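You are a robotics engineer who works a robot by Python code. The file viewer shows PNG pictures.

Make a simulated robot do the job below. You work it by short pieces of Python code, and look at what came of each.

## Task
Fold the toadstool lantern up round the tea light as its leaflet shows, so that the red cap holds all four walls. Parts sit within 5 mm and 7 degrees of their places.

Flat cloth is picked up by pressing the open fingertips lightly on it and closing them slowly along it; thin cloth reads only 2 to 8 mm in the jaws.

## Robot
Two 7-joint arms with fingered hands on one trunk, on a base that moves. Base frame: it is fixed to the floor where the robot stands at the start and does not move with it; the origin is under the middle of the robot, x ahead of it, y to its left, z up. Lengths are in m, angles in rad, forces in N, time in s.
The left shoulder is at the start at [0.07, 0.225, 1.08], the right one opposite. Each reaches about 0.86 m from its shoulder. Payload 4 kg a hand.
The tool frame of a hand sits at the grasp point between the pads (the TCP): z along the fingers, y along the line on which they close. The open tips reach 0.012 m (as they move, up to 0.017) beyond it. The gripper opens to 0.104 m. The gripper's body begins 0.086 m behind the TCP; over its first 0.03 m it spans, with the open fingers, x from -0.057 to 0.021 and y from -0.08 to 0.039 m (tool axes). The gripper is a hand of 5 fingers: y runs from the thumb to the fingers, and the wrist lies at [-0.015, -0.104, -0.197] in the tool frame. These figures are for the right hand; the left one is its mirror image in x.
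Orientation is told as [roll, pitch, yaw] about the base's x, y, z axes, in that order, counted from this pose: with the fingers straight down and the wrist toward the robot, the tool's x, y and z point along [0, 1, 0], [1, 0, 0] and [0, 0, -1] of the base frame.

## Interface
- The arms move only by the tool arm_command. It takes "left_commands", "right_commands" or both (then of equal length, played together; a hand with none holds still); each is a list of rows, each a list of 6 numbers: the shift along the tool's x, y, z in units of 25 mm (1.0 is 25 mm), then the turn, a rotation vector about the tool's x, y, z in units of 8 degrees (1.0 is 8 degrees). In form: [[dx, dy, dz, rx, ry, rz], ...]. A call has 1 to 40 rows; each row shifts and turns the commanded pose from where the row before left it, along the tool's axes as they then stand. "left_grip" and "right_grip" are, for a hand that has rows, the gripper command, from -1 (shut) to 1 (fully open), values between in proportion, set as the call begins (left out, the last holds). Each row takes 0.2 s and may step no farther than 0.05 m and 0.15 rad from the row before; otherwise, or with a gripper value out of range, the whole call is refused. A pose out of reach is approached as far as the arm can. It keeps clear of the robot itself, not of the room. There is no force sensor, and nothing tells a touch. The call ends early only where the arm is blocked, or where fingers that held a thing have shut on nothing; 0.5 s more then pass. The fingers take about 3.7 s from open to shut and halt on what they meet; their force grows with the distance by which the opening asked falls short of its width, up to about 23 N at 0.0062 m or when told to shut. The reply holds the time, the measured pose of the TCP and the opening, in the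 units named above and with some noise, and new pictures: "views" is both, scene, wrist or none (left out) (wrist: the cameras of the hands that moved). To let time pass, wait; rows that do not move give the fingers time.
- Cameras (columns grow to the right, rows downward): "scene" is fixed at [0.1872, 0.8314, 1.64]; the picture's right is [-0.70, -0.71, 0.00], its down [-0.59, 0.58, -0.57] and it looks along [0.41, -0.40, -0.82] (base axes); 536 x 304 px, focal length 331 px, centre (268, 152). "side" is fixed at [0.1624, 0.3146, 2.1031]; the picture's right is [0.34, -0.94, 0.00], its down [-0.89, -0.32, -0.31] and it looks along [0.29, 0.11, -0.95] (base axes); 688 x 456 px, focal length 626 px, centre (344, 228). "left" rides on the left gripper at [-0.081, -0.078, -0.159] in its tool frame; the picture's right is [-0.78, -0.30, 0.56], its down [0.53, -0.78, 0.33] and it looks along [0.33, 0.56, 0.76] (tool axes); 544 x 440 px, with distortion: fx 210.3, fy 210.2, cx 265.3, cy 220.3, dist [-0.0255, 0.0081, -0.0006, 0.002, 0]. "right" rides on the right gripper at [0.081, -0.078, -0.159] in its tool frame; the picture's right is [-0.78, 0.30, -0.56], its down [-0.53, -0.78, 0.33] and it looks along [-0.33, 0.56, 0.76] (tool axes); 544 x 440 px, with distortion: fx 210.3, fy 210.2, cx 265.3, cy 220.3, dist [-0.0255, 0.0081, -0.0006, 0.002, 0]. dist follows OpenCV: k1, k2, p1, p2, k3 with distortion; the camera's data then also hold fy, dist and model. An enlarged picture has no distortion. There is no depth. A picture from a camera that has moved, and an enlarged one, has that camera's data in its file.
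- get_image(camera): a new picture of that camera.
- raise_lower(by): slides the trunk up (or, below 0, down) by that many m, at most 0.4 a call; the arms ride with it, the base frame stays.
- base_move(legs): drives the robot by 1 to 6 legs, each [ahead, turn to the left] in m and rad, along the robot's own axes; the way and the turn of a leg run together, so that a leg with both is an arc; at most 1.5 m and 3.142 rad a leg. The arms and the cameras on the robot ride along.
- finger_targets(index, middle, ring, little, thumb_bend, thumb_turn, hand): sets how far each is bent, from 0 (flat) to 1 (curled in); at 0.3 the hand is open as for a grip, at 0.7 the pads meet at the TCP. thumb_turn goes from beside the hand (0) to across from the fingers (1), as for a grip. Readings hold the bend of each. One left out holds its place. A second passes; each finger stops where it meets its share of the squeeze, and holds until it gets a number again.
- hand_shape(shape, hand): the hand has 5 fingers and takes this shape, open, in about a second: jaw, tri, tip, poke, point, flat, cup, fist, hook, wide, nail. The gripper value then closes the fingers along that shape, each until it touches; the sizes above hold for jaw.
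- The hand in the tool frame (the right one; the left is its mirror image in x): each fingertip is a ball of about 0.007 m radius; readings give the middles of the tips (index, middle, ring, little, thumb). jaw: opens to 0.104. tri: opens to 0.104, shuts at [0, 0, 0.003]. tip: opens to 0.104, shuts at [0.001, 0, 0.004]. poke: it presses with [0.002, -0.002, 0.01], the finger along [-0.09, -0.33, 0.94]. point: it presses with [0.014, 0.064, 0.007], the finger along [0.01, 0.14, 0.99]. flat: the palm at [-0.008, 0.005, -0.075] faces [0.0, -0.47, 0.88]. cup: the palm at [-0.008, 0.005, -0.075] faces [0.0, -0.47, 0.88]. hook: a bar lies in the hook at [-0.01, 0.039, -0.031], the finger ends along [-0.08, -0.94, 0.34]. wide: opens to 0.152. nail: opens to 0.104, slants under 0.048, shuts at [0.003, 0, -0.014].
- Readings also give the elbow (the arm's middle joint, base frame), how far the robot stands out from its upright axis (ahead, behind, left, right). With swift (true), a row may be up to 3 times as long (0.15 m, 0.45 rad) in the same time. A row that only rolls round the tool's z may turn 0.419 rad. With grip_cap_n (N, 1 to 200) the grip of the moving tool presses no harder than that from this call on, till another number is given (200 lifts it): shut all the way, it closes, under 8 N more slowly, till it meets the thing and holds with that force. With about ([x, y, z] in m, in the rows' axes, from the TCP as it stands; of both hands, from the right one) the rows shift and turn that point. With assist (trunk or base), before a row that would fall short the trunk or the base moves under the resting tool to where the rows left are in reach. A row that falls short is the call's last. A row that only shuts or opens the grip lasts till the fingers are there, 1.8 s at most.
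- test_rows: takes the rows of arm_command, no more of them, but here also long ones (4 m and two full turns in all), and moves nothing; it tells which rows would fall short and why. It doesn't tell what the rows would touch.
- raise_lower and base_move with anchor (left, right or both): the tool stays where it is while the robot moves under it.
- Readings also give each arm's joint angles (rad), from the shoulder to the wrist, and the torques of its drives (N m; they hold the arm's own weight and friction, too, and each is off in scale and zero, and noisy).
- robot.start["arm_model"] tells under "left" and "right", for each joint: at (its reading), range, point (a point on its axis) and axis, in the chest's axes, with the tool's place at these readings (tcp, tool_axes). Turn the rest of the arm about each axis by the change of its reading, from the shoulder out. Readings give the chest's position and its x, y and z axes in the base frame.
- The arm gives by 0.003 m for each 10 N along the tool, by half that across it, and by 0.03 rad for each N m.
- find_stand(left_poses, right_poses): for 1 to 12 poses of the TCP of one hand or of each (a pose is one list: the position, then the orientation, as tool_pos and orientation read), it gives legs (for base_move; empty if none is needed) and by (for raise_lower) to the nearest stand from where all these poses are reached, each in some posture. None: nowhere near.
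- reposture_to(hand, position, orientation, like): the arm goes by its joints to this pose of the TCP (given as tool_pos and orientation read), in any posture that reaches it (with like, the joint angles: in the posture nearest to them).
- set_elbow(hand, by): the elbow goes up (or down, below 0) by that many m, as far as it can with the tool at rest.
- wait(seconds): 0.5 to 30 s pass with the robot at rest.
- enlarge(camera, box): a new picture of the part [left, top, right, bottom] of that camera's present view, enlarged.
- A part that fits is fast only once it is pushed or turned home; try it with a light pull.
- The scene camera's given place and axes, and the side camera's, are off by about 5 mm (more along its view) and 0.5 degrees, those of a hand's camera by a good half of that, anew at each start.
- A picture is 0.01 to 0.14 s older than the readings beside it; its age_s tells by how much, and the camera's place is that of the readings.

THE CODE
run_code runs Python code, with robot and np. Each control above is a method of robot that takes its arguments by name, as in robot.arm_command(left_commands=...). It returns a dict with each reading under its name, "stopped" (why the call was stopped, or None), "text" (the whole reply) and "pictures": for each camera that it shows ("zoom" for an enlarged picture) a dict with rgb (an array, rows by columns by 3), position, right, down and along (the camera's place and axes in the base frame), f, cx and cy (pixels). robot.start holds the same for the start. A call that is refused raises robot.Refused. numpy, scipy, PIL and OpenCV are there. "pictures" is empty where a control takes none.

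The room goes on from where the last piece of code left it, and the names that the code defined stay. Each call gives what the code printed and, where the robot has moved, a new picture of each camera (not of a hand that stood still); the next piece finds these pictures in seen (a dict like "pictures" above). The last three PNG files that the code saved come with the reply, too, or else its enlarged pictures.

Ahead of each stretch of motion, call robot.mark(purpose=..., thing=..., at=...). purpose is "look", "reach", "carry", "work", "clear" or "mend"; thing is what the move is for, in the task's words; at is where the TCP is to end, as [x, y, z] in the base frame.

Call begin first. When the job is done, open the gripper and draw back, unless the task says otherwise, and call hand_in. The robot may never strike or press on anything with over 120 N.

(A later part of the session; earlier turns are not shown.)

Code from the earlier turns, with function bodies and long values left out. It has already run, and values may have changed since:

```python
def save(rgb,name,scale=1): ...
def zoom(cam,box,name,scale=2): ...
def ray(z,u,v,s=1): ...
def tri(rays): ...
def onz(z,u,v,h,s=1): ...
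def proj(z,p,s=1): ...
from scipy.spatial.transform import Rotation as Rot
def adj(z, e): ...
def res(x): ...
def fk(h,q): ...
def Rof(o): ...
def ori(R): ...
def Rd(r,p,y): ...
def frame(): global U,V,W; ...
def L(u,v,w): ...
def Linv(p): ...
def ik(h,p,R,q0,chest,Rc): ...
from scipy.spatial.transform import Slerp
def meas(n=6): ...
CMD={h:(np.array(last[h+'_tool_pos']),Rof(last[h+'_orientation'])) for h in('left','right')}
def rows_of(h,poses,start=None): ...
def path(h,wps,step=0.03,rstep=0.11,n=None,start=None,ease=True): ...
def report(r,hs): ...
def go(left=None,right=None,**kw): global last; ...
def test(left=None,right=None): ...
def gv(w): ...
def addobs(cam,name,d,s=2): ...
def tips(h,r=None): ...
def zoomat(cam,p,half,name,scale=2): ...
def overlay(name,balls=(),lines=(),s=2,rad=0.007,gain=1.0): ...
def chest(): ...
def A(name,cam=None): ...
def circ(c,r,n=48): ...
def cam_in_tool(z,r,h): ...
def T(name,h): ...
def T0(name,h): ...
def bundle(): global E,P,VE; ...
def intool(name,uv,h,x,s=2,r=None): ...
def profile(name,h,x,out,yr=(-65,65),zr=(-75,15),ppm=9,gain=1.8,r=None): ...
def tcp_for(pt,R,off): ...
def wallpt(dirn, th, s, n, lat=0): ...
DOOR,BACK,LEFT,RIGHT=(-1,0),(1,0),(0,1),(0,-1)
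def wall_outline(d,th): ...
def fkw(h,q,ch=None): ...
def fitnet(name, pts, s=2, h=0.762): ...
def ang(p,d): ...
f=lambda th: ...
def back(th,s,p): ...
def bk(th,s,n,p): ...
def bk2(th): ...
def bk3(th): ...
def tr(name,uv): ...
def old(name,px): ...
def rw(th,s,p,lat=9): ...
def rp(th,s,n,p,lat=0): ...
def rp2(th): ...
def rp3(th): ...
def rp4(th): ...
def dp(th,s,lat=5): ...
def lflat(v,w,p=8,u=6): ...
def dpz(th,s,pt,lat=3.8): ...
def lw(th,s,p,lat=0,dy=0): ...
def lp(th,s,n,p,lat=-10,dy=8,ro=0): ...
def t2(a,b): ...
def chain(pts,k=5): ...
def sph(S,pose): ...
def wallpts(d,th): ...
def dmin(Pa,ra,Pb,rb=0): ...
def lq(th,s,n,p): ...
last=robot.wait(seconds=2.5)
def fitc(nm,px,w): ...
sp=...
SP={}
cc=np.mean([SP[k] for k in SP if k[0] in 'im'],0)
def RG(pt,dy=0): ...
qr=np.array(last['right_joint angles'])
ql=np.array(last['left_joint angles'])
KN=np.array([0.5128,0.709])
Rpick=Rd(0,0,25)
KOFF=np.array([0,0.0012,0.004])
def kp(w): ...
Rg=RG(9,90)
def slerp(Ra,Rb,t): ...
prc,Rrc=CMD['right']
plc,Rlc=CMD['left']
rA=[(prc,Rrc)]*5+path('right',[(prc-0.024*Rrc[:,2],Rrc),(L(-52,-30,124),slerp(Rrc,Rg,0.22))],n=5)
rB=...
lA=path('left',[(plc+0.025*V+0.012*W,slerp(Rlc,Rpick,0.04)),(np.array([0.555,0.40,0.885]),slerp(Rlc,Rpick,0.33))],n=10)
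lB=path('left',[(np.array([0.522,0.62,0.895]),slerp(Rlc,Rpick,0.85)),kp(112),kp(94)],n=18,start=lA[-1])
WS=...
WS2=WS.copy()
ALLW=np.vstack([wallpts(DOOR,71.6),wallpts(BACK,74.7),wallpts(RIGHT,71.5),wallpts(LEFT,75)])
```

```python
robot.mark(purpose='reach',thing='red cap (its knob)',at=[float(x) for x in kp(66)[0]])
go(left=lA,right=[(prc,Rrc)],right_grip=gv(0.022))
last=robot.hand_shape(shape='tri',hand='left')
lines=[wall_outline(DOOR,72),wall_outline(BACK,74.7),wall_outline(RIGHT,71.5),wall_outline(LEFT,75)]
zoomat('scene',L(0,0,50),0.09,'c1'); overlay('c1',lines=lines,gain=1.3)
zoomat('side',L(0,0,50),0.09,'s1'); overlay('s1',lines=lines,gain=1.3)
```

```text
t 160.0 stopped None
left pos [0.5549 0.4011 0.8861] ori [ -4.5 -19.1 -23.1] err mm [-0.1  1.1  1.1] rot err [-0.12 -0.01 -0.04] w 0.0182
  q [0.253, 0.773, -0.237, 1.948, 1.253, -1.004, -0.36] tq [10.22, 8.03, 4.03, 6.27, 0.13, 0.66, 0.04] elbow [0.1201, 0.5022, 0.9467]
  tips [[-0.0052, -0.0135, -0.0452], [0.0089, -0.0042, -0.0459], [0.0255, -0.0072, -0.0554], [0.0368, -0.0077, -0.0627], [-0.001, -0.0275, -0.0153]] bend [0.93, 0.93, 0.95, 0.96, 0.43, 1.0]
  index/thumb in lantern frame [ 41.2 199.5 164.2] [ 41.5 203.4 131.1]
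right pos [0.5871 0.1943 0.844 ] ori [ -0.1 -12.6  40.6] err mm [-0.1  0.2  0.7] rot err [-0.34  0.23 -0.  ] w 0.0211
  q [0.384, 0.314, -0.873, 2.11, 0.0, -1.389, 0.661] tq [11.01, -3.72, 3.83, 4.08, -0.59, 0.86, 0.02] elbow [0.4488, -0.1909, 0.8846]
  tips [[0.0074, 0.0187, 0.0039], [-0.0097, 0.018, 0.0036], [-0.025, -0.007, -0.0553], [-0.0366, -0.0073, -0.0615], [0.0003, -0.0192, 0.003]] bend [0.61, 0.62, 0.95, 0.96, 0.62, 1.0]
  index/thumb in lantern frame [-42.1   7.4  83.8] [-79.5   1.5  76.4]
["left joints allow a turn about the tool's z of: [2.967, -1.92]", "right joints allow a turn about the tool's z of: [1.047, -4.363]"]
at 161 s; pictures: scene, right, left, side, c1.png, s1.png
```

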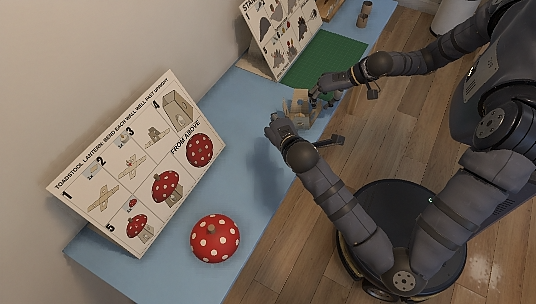

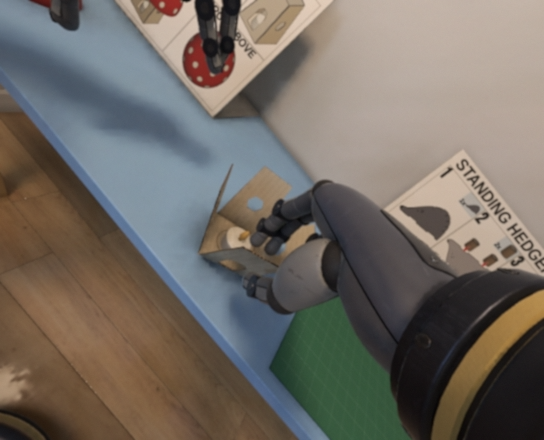

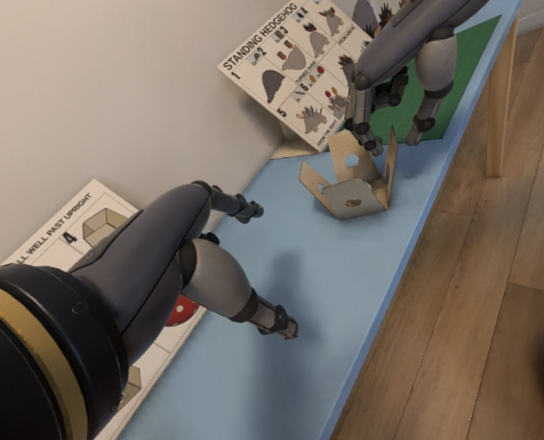

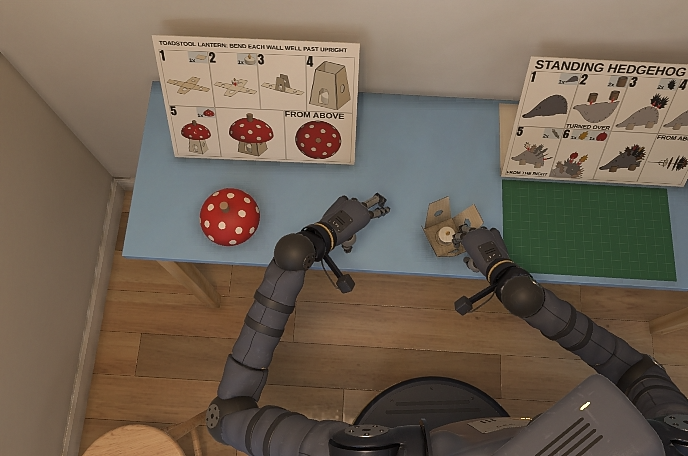

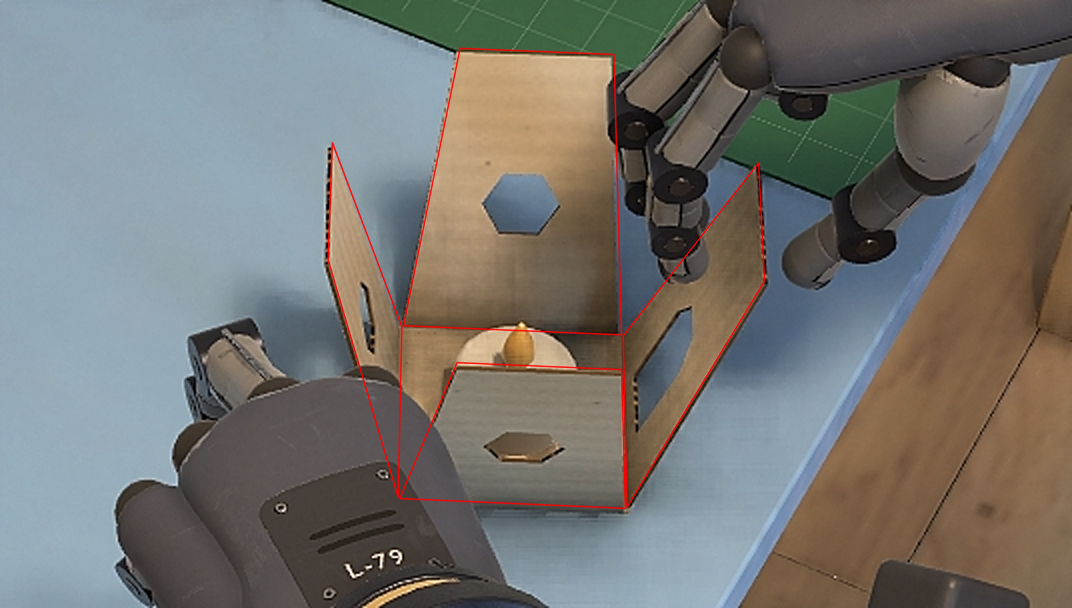

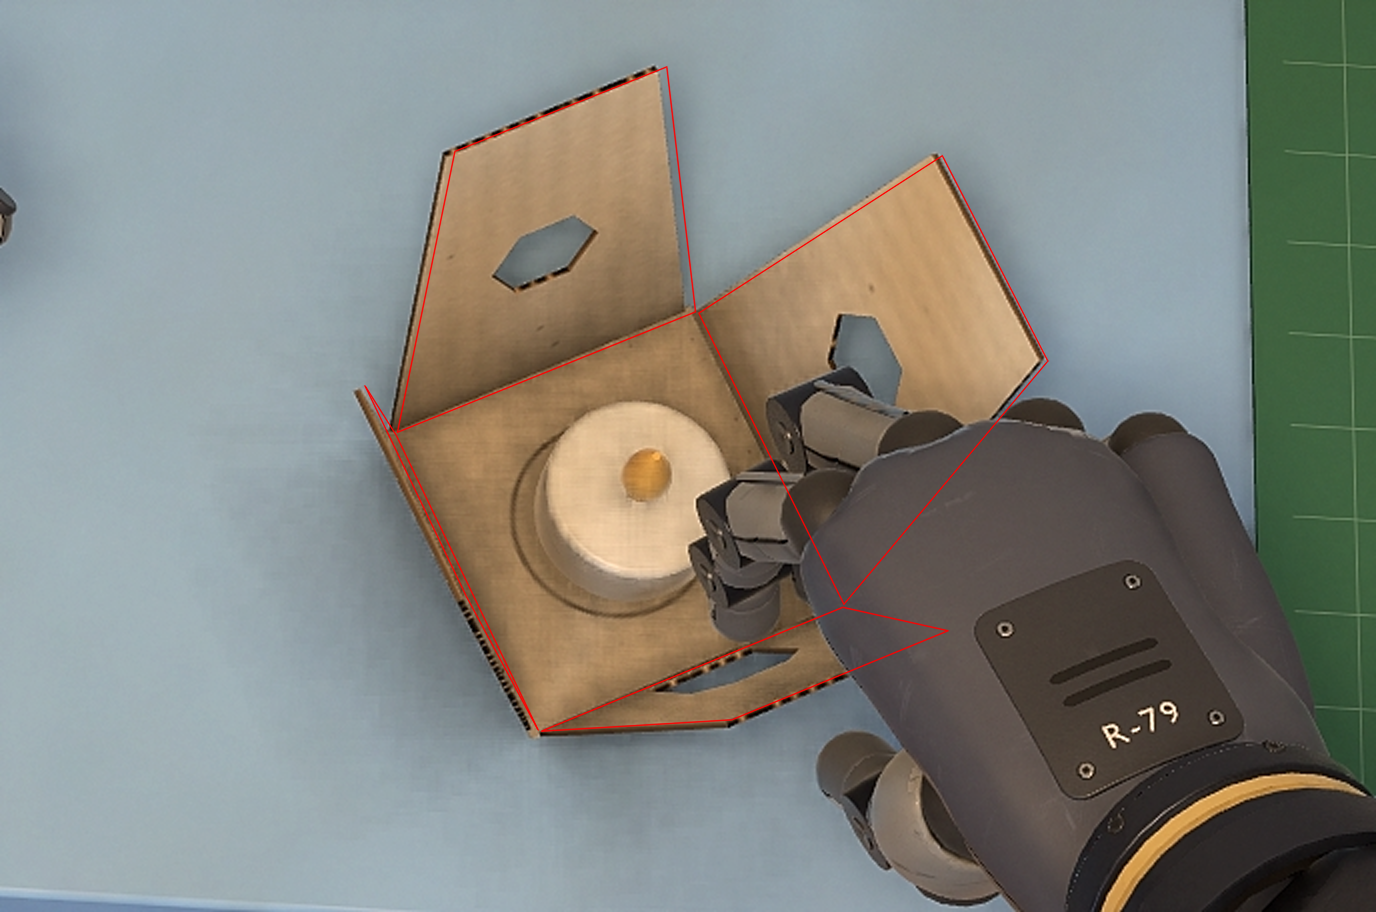

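```python
c_,a_=fitnet('s1',{(-34.5,34.5):(536,732),(34.5,-34.5):(691,308),(34.5,34.5):(392,431)})
CEN=np.r_[c_,0.7605]; AU=float(a_); frame(); Rg=RG(9,90)
rB=path('right',[(prc-0.024*Rrc[:,2],Rrc),(L(-52,-30,124),slerp(Rrc,Rg,0.22)),(L(-18,-62,108),slerp(Rrc,Rg,0.58)),(L(-2,-69,68),slerp(Rrc,Rg,0.93)),(L(-1,-62,57),Rg)],n=21)
lB=path('left',[(np.array([0.522,0.62,0.895]),slerp(Rlc,Rpick,0.85)),kp(112),kp(94)],n=21)
t_=test(left=lB,right=rB)
if 'every row is in reach' in t_['text'] and 'short' not in t_['text']:
    go(left=lB,right=rB,left_grip=gv(0.034),right_grip=1)
    last=robot.hand_shape(shape='wide',hand='right'); report(last,['right'])
    lines=[wall_outline(DOOR,71.6),wall_outline(BACK,74.7),wall_outline(RIGHT,71.5),wall_outline(LEFT,75)]
    zoomat('scene',L(0,-40,50),0.12,'c1'); overlay('c1',balls=tips('right'),lines=lines,gain=1.3)
    zoomat('right',L(0,-20,45),0.12,'r1'); overlay('r1',balls=tips('right'),lines=lines,gain=1.3)
    zoomat('left',np.r_[KN,0.84],0.05,'l1'); overlay('l1',balls=tips('left')[[0,1,4]],lines=[circ(np.r_[KN,0.84],0.00875)],gain=1.3)
```

```text
centre [0.6327 0.2361] angle 42.71642979487152 res [[-0.3, -0.1], [-0.0, 0.3], [0.3, -0.2]]
21 rows: every row is in reach
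left fingertips at the last pose, as now bent (base frame): [[0.565, 0.725, 0.854], [0.561, 0.742, 0.854], [0.496, 0.729, 0.912], [0.49, 0.739, 0.919], [0.459, 0.684, 0.855]]
right fingertips at the last pose, as now bent (base frame): [[0.683, 0.205, 0.825], [0.685, 0.204, 0.808], [0.708, 0.141, 0.802], [0.713, 0.135, 0.791], [0.657, 0.179, 0.817]]
t 165.6 stopped None
left pos [0.5125 0.7099 0.857 ] ori [-0.2  0.1 24.7] err mm [ 0.8  1.4 -1.5] rot err [-0.26  0.01 -0.31] w 0.0327
  q [0.473, 0.923, -0.192, 1.386, 0.916, -1.134, 0.026] tq [12.2, 10.97, 4.61, 5.74, -0.21, 0.66, 0.06] elbow [0.1372, 0.5443, 1.0008]
  tips [[-0.0087, 0.0236, 0.0038], [0.0091, 0.0238, 0.0043], [0.0255, -0.0072, -0.0554], [0.0368, -0.0077, -0.0627], [-0.0005, -0.0252, 0.003]] bend [0.57, 0.57, 0.95, 0.96, 0.58, 1.0]
  index/thumb in lantern frame [252.8 414.1  92.7] [208.9 437.   93.6]
right pos [0.6725 0.1908 0.8186] ori [81.3  0.  42.7] err mm [-1.6  0.9  1.1] rot err [0.22 0.21 0.03] w 0.1035
  q [0.417, 0.208, -0.237, 1.093, 1.765, -1.175, -0.152] tq [15.04, -1.15, 1.97, 4.76, 0.54, 0.2, -0.01] elbow [0.4559, -0.1594, 0.887]
  tips [[0.0087, 0.0577, 0.0026], [-0.0093, 0.0597, 0.0033], [-0.025, -0.007, -0.0553], [-0.0366, -0.0073, -0.0615], [0.0007, -0.0595, 0.0022]] bend [0.3, 0.3, 0.95, 0.96, 0.3, 0.97]
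  index/thumb in lantern frame [ 56.2 -56.4  66.3] [-61.  -58.   58.5]
["left joints allow a turn about the tool's z of: [1.222, -2.443]", "right joints allow a turn about the tool's z of: [2.094, -0.698]"]
t 166.5 stopped None
right pos [0.6726 0.1905 0.8184] ori [81.2  0.  42.7] err mm [-1.5  0.6  0.9] rot err [0.14 0.13 0.03] w 0.1494
  q [0.417, 0.208, -0.237, 1.093, 1.763, -1.175, -0.152] tq [14.96, -1.49, 2.46, 4.78, 0.59, 0.27, -0.09] elbow [0.4559, -0.1594, 0.887]
  tips [[0.0063, 0.0819, -0.013], [-0.0109, 0.0801, -0.0113], [-0.0286, 0.0765, -0.0126], [-0.0467, 0.0695, -0.0289], [-0.0004, -0.0831, -0.0142]] bend [0.14, 0.18, 0.18, 0.12, 0.0, 1.0]
  index/thumb in lantern frame [ 80.3 -72.4  66.1] [-84.7 -74.7  59.7]
at 166 s; pictures: scene, right, left, side, c1.png, r1.png, l1.png
```

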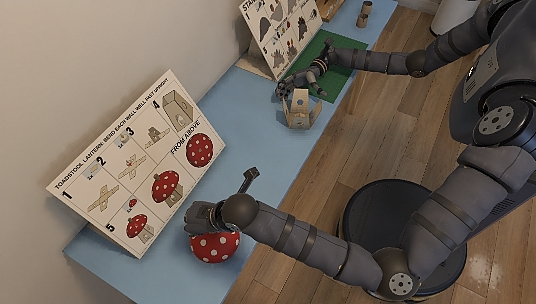

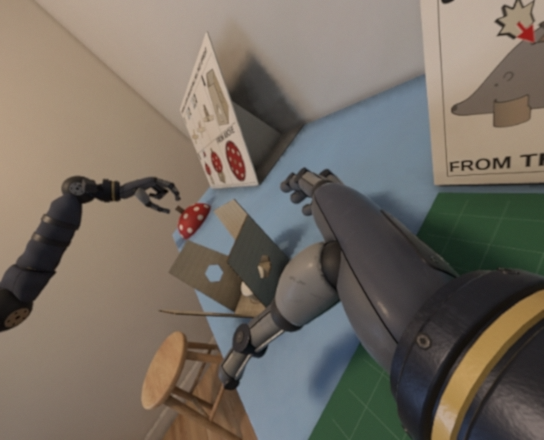

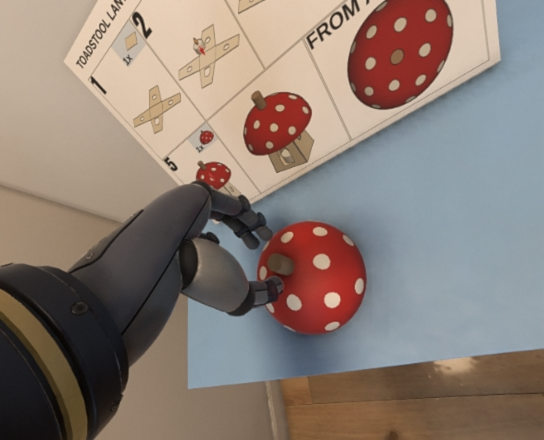

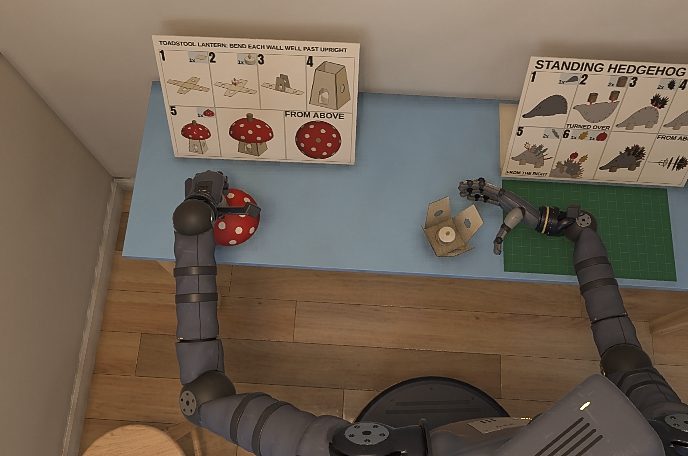

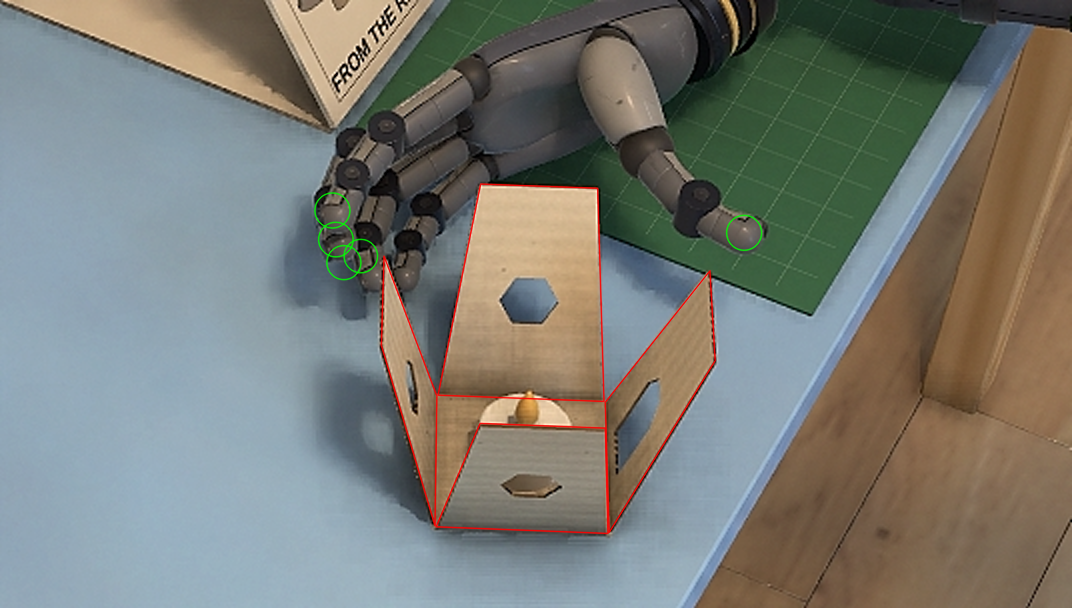

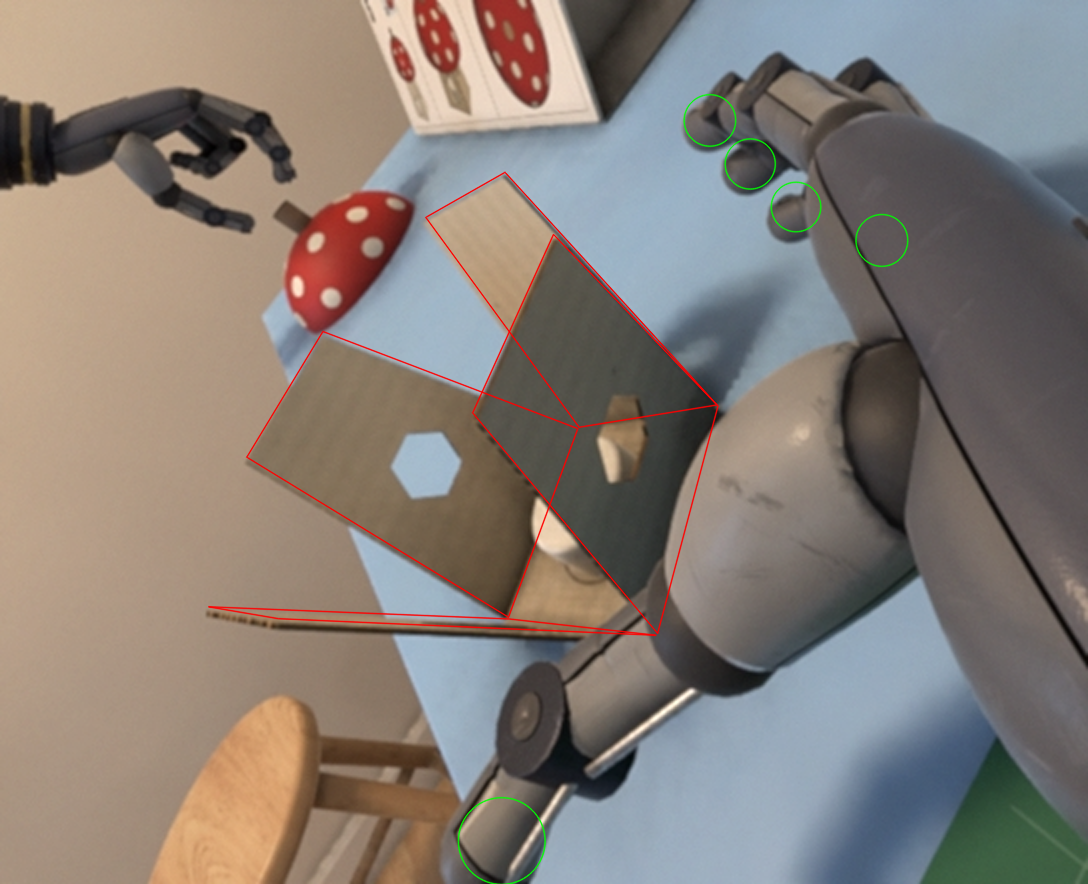

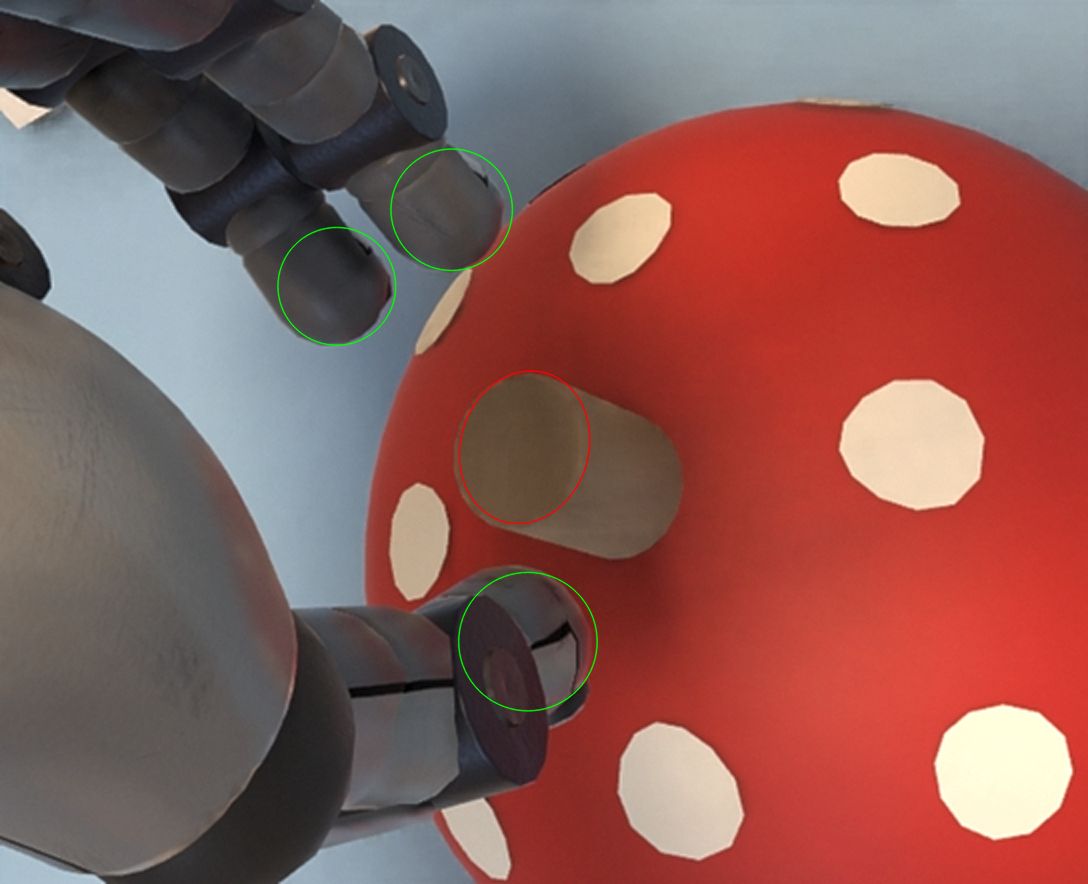

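```python
for nm,a,b in (('tMCP',(645,150),(712,640)),('tIP',(697,205),(560,735)),('tMeta',(620,90),(790,510)),('iMCP',(472,75),(850,150)),('iPIP',(387,133),(790,90))):
    p_,e=tri([ray(A('c1'),*a,2),ray(A('r1'),*b,2)]); print(nm,Linv(p_).round(1),(Rg.T@(p_-CMD['right'][0])*1000).round(1),e)
def gw(w): return float(2*w/0.152-1)
go(left=path('left',[kp(67.5)],n=6),right=path('right',[(L(-0.5,-23,54),Rg)],n=6),left_grip=gv(0.026),right_grip=gw(0.126))
zoomat('side',L(0,-25,50),0.10,'s1'); overlay('s1',balls=tips('right'),lines=lines,gain=1.3)
zoomat('right',np.r_[KN,0.83],0.07,'r1'); overlay('r1',balls=tips('left')[[0,1,4]],gain=1.3)
zoomat('left',np.r_[KN,0.83],0.04,'l1'); overlay('l1',balls=tips('left')[[0,1,4]],lines=[circ(np.r_[KN,0.84],0.00875)],gain=1.3)
```

```text
tMCP [ -49.  -114.    63.9] [ -1.3 -48.  -52.4] [3.1, 3.1]
tIP [-67.4 -85.5  63.1] [  2.3 -66.4 -24.1] [1.3, 1.3]
tMeta [ -36.6 -134.5   76.9] [  8.3 -35.6 -74.7] [1.8, 1.8]
iMCP [  25.3 -135.8   81.2] [ 12.4  26.3 -76.7] [0.6, 0.6]
iPIP [  60.2 -109.7   74.4] [  9.8  61.2 -49.8] [1.2, 1.2]
t 168.1 stopped None
left pos [0.5117 0.7093 0.8303] ori [-0.2  0.  24.7] err mm [-0.   0.8 -1.7] rot err [-0.21 -0.1  -0.31] w 0.0274
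  q [0.442, 0.901, -0.197, 1.354, 0.904, -1.079, 0.012] tq [12.17, 11.49, 4.5, 6.01, -0.14, 0.55, 0.0] elbow [0.1362, 0.5406, 0.9938]
  tips [[-0.0094, 0.0191, 0.0045], [0.0097, 0.0198, 0.0042], [0.0255, -0.0072, -0.0554], [0.0363, -0.0079, -0.0607], [0.001, -0.0214, 0.0032]] bend [0.6, 0.6, 0.95, 0.96, 0.59, 1.0]
  index/thumb in lantern frame [247.3 414.9  65.3] [212.  437.3  66.6]
right pos [0.647  0.2189 0.8155] ori [81.2  0.  42.7] err mm [-1.  0.  1.] rot err [0.14 0.13 0.03] w 0.1256
  q [0.374, 0.166, -0.269, 1.162, 1.719, -1.112, -0.119] tq [13.86, -2.69, 1.72, 5.17, 0.52, 0.31, -0.03] elbow [0.4379, -0.1524, 0.8772]
  tips [[0.0062, 0.0686, -0.0041], [-0.0103, 0.0699, -0.0018], [-0.0281, 0.0717, -0.0067], [-0.0422, 0.0682, -0.0269], [-0.0001, -0.0703, -0.0056]] bend [0.25, 0.24, 0.23, 0.15, 0.0, 1.0]
  index/thumb in lantern frame [ 67.4 -25.4  61.8] [-71.5 -27.9  55.8]
["left joints allow a turn about the tool's z of: [1.222, -2.269]", "right joints allow a turn about the tool's z of: [2.269, -0.698]"]
at 168 s; pictures: scene, right, left, side, s1.png, r1.png, l1.png
```

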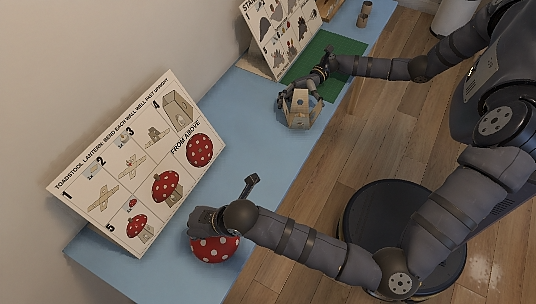

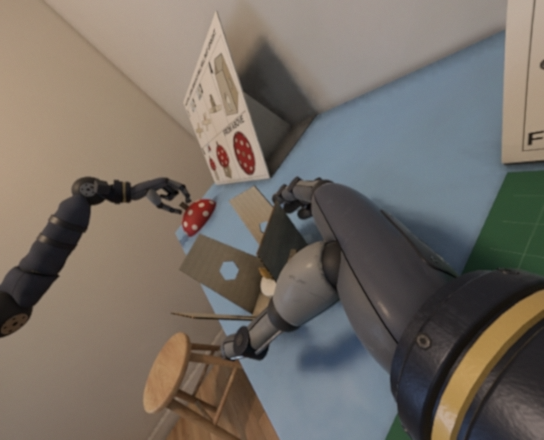

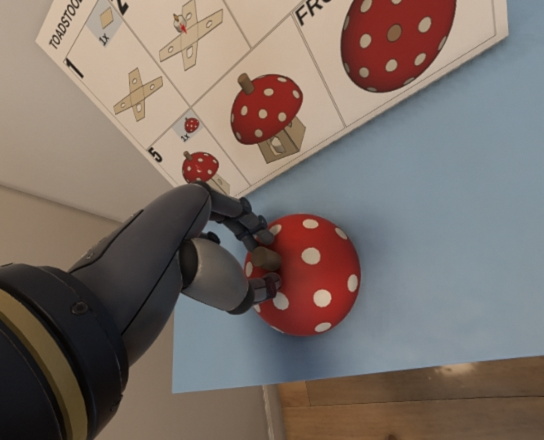

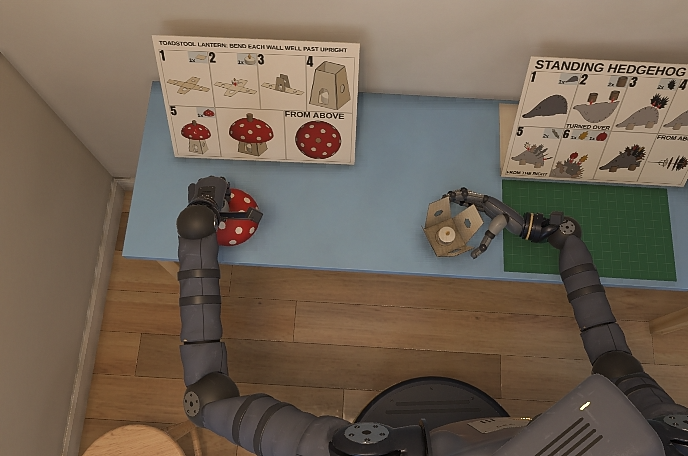

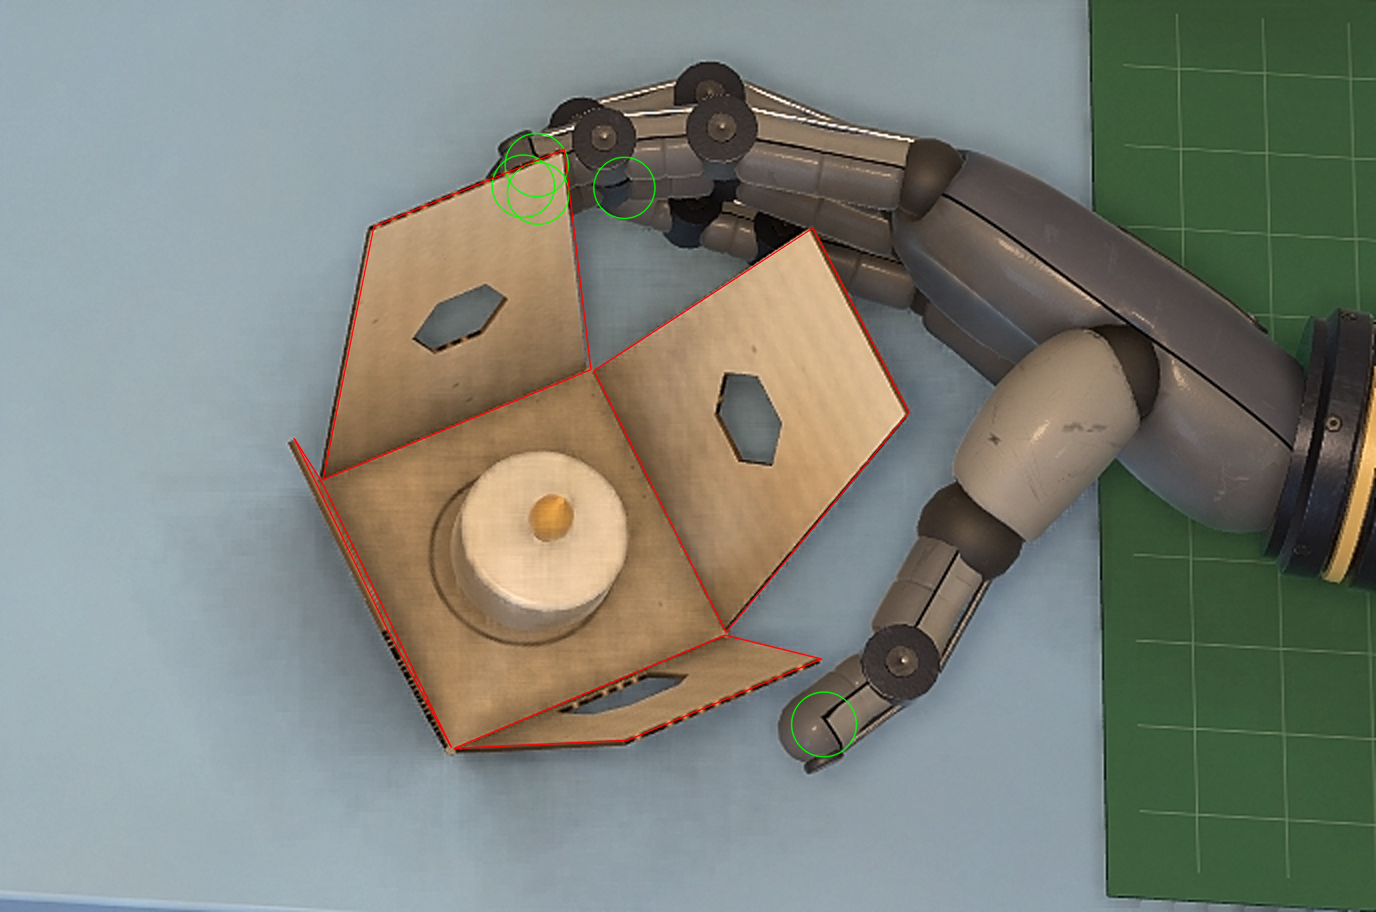

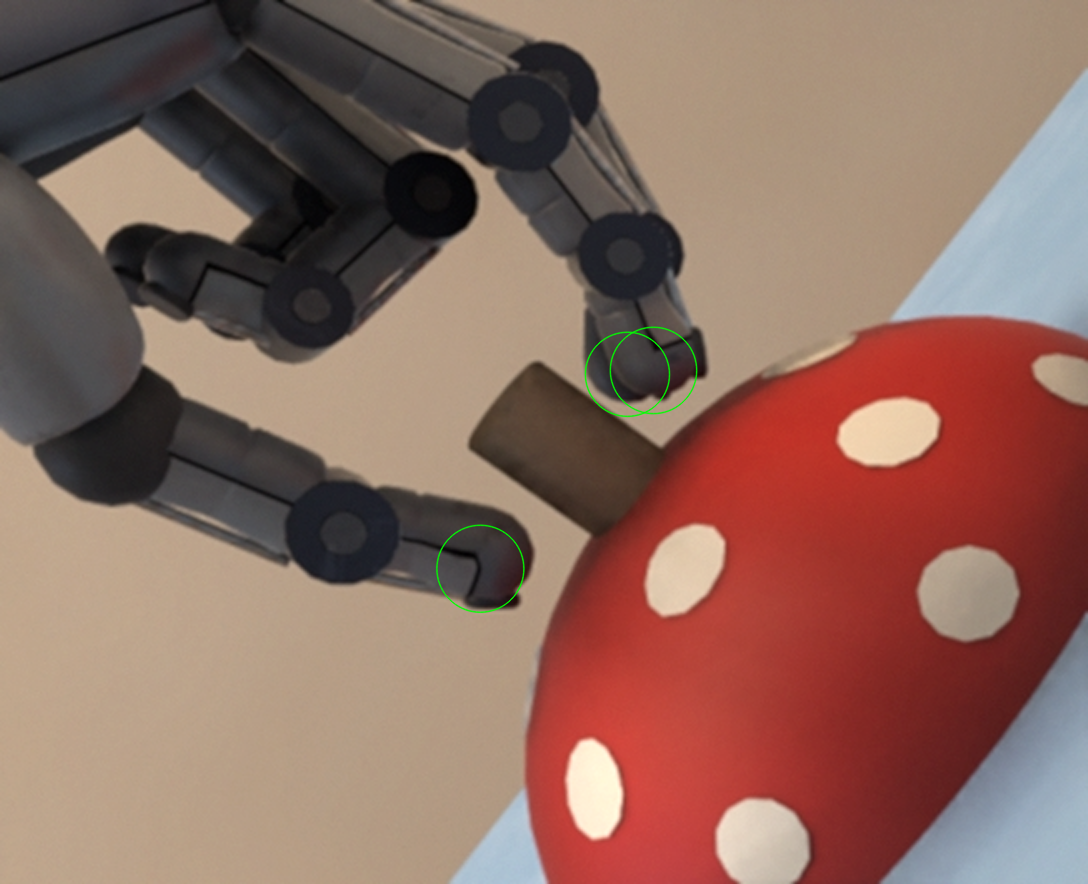

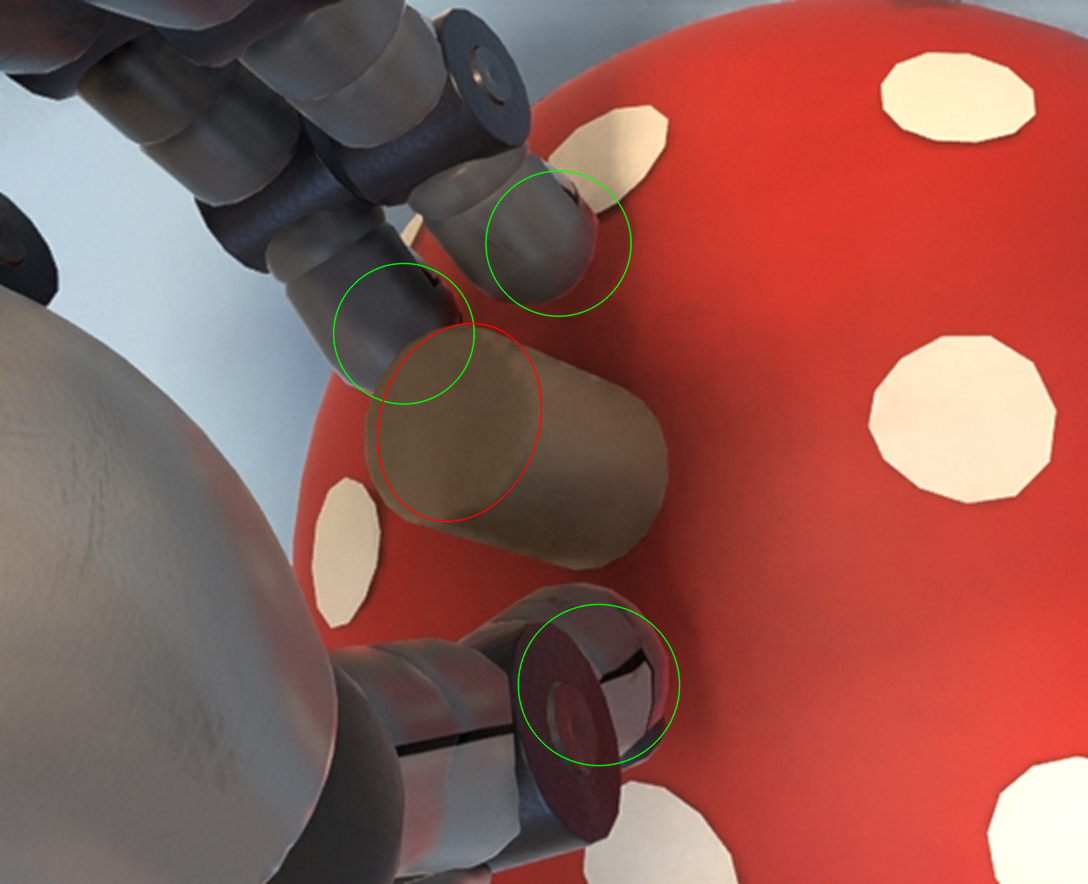

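```python
robot.mark(purpose='work',thing='door and back walls, gather for the cap',at=[float(x) for x in L(-0.3,-18,54)])
rr=path('right',[(L(-0.3,-18,54),Rg)],n=2); rr+=[rr[-1]]*6
go(left=[CMD['left']],right=rr,left_grip=gv(0.0105),right_grip=gw(0.080))
lines=[wall_outline(DOOR,85),wall_outline(BACK,85),wall_outline(RIGHT,71.5),wall_outline(LEFT,75)]
zoomat('side',L(0,-15,50),0.09,'s1'); overlay('s1',balls=tips('right'),lines=lines,gain=1.3)
zoomat('right',np.r_[KN,0.82],0.09,'r1'); overlay('r1',balls=tips('left')[[0,1,4]],gain=1.3)
zoomat('left',np.r_[KN,0.83],0.04,'l1'); overlay('l1',balls=tips('left')[[0,1,4]],lines=[circ(np.r_[KN,0.84],0.00875)],gain=1.3)
```

```text
t 170.1 stopped None
left pos [0.5117 0.7094 0.8304] ori [-0.2  0.  24.7] err mm [-0.   0.9 -1.6] rot err [-0.21 -0.1  -0.31] w 0.0126
  q [0.442, 0.901, -0.197, 1.354, 0.904, -1.079, 0.012] tq [12.38, 11.08, 5.05, 5.66, -0.22, 0.57, -0.02] elbow [0.1362, 0.5406, 0.9938]
  tips [[-0.0085, 0.0114, 0.0036], [0.0089, 0.011, 0.0027], [0.025, -0.0061, -0.0634], [0.0368, -0.0055, -0.0697], [0.0007, -0.0136, 0.0017]] bend [0.66, 0.68, 1.0, 1.0, 0.65, 1.0]
  index/thumb in lantern frame [240.3 418.2  66.3] [219.4 434.7  68.2]
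right pos [0.6442 0.2221 0.8145] ori [81.2  0.  42.7] err mm [-0.5 -0.6  0. ] rot err [0.14 0.13 0.03] w 0.0766
  q [0.37, 0.159, -0.271, 1.162, 1.716, -1.107, -0.122] tq [14.23, -2.35, 1.92, 4.84, 0.56, 0.22, -0.04] elbow [0.4359, -0.1509, 0.8779]
  tips [[0.0058, 0.0431, 0.0052], [-0.0114, 0.0451, 0.0041], [-0.0268, 0.0476, -0.0001], [-0.0426, 0.0487, -0.0144], [0.0008, -0.0409, 0.0045]] bend [0.42, 0.41, 0.39, 0.39, 0.41, 0.99]
  index/thumb in lantern frame [ 42.  -12.   58.9] [-42.  -13.5  54.1]
["left joints allow a turn about the tool's z of: [1.222, -2.269]", "right joints allow a turn about the tool's z of: [2.269, -0.698]"]
at 170 s; pictures: scene, right, left, side, s1.png, r1.png, l1.png
```

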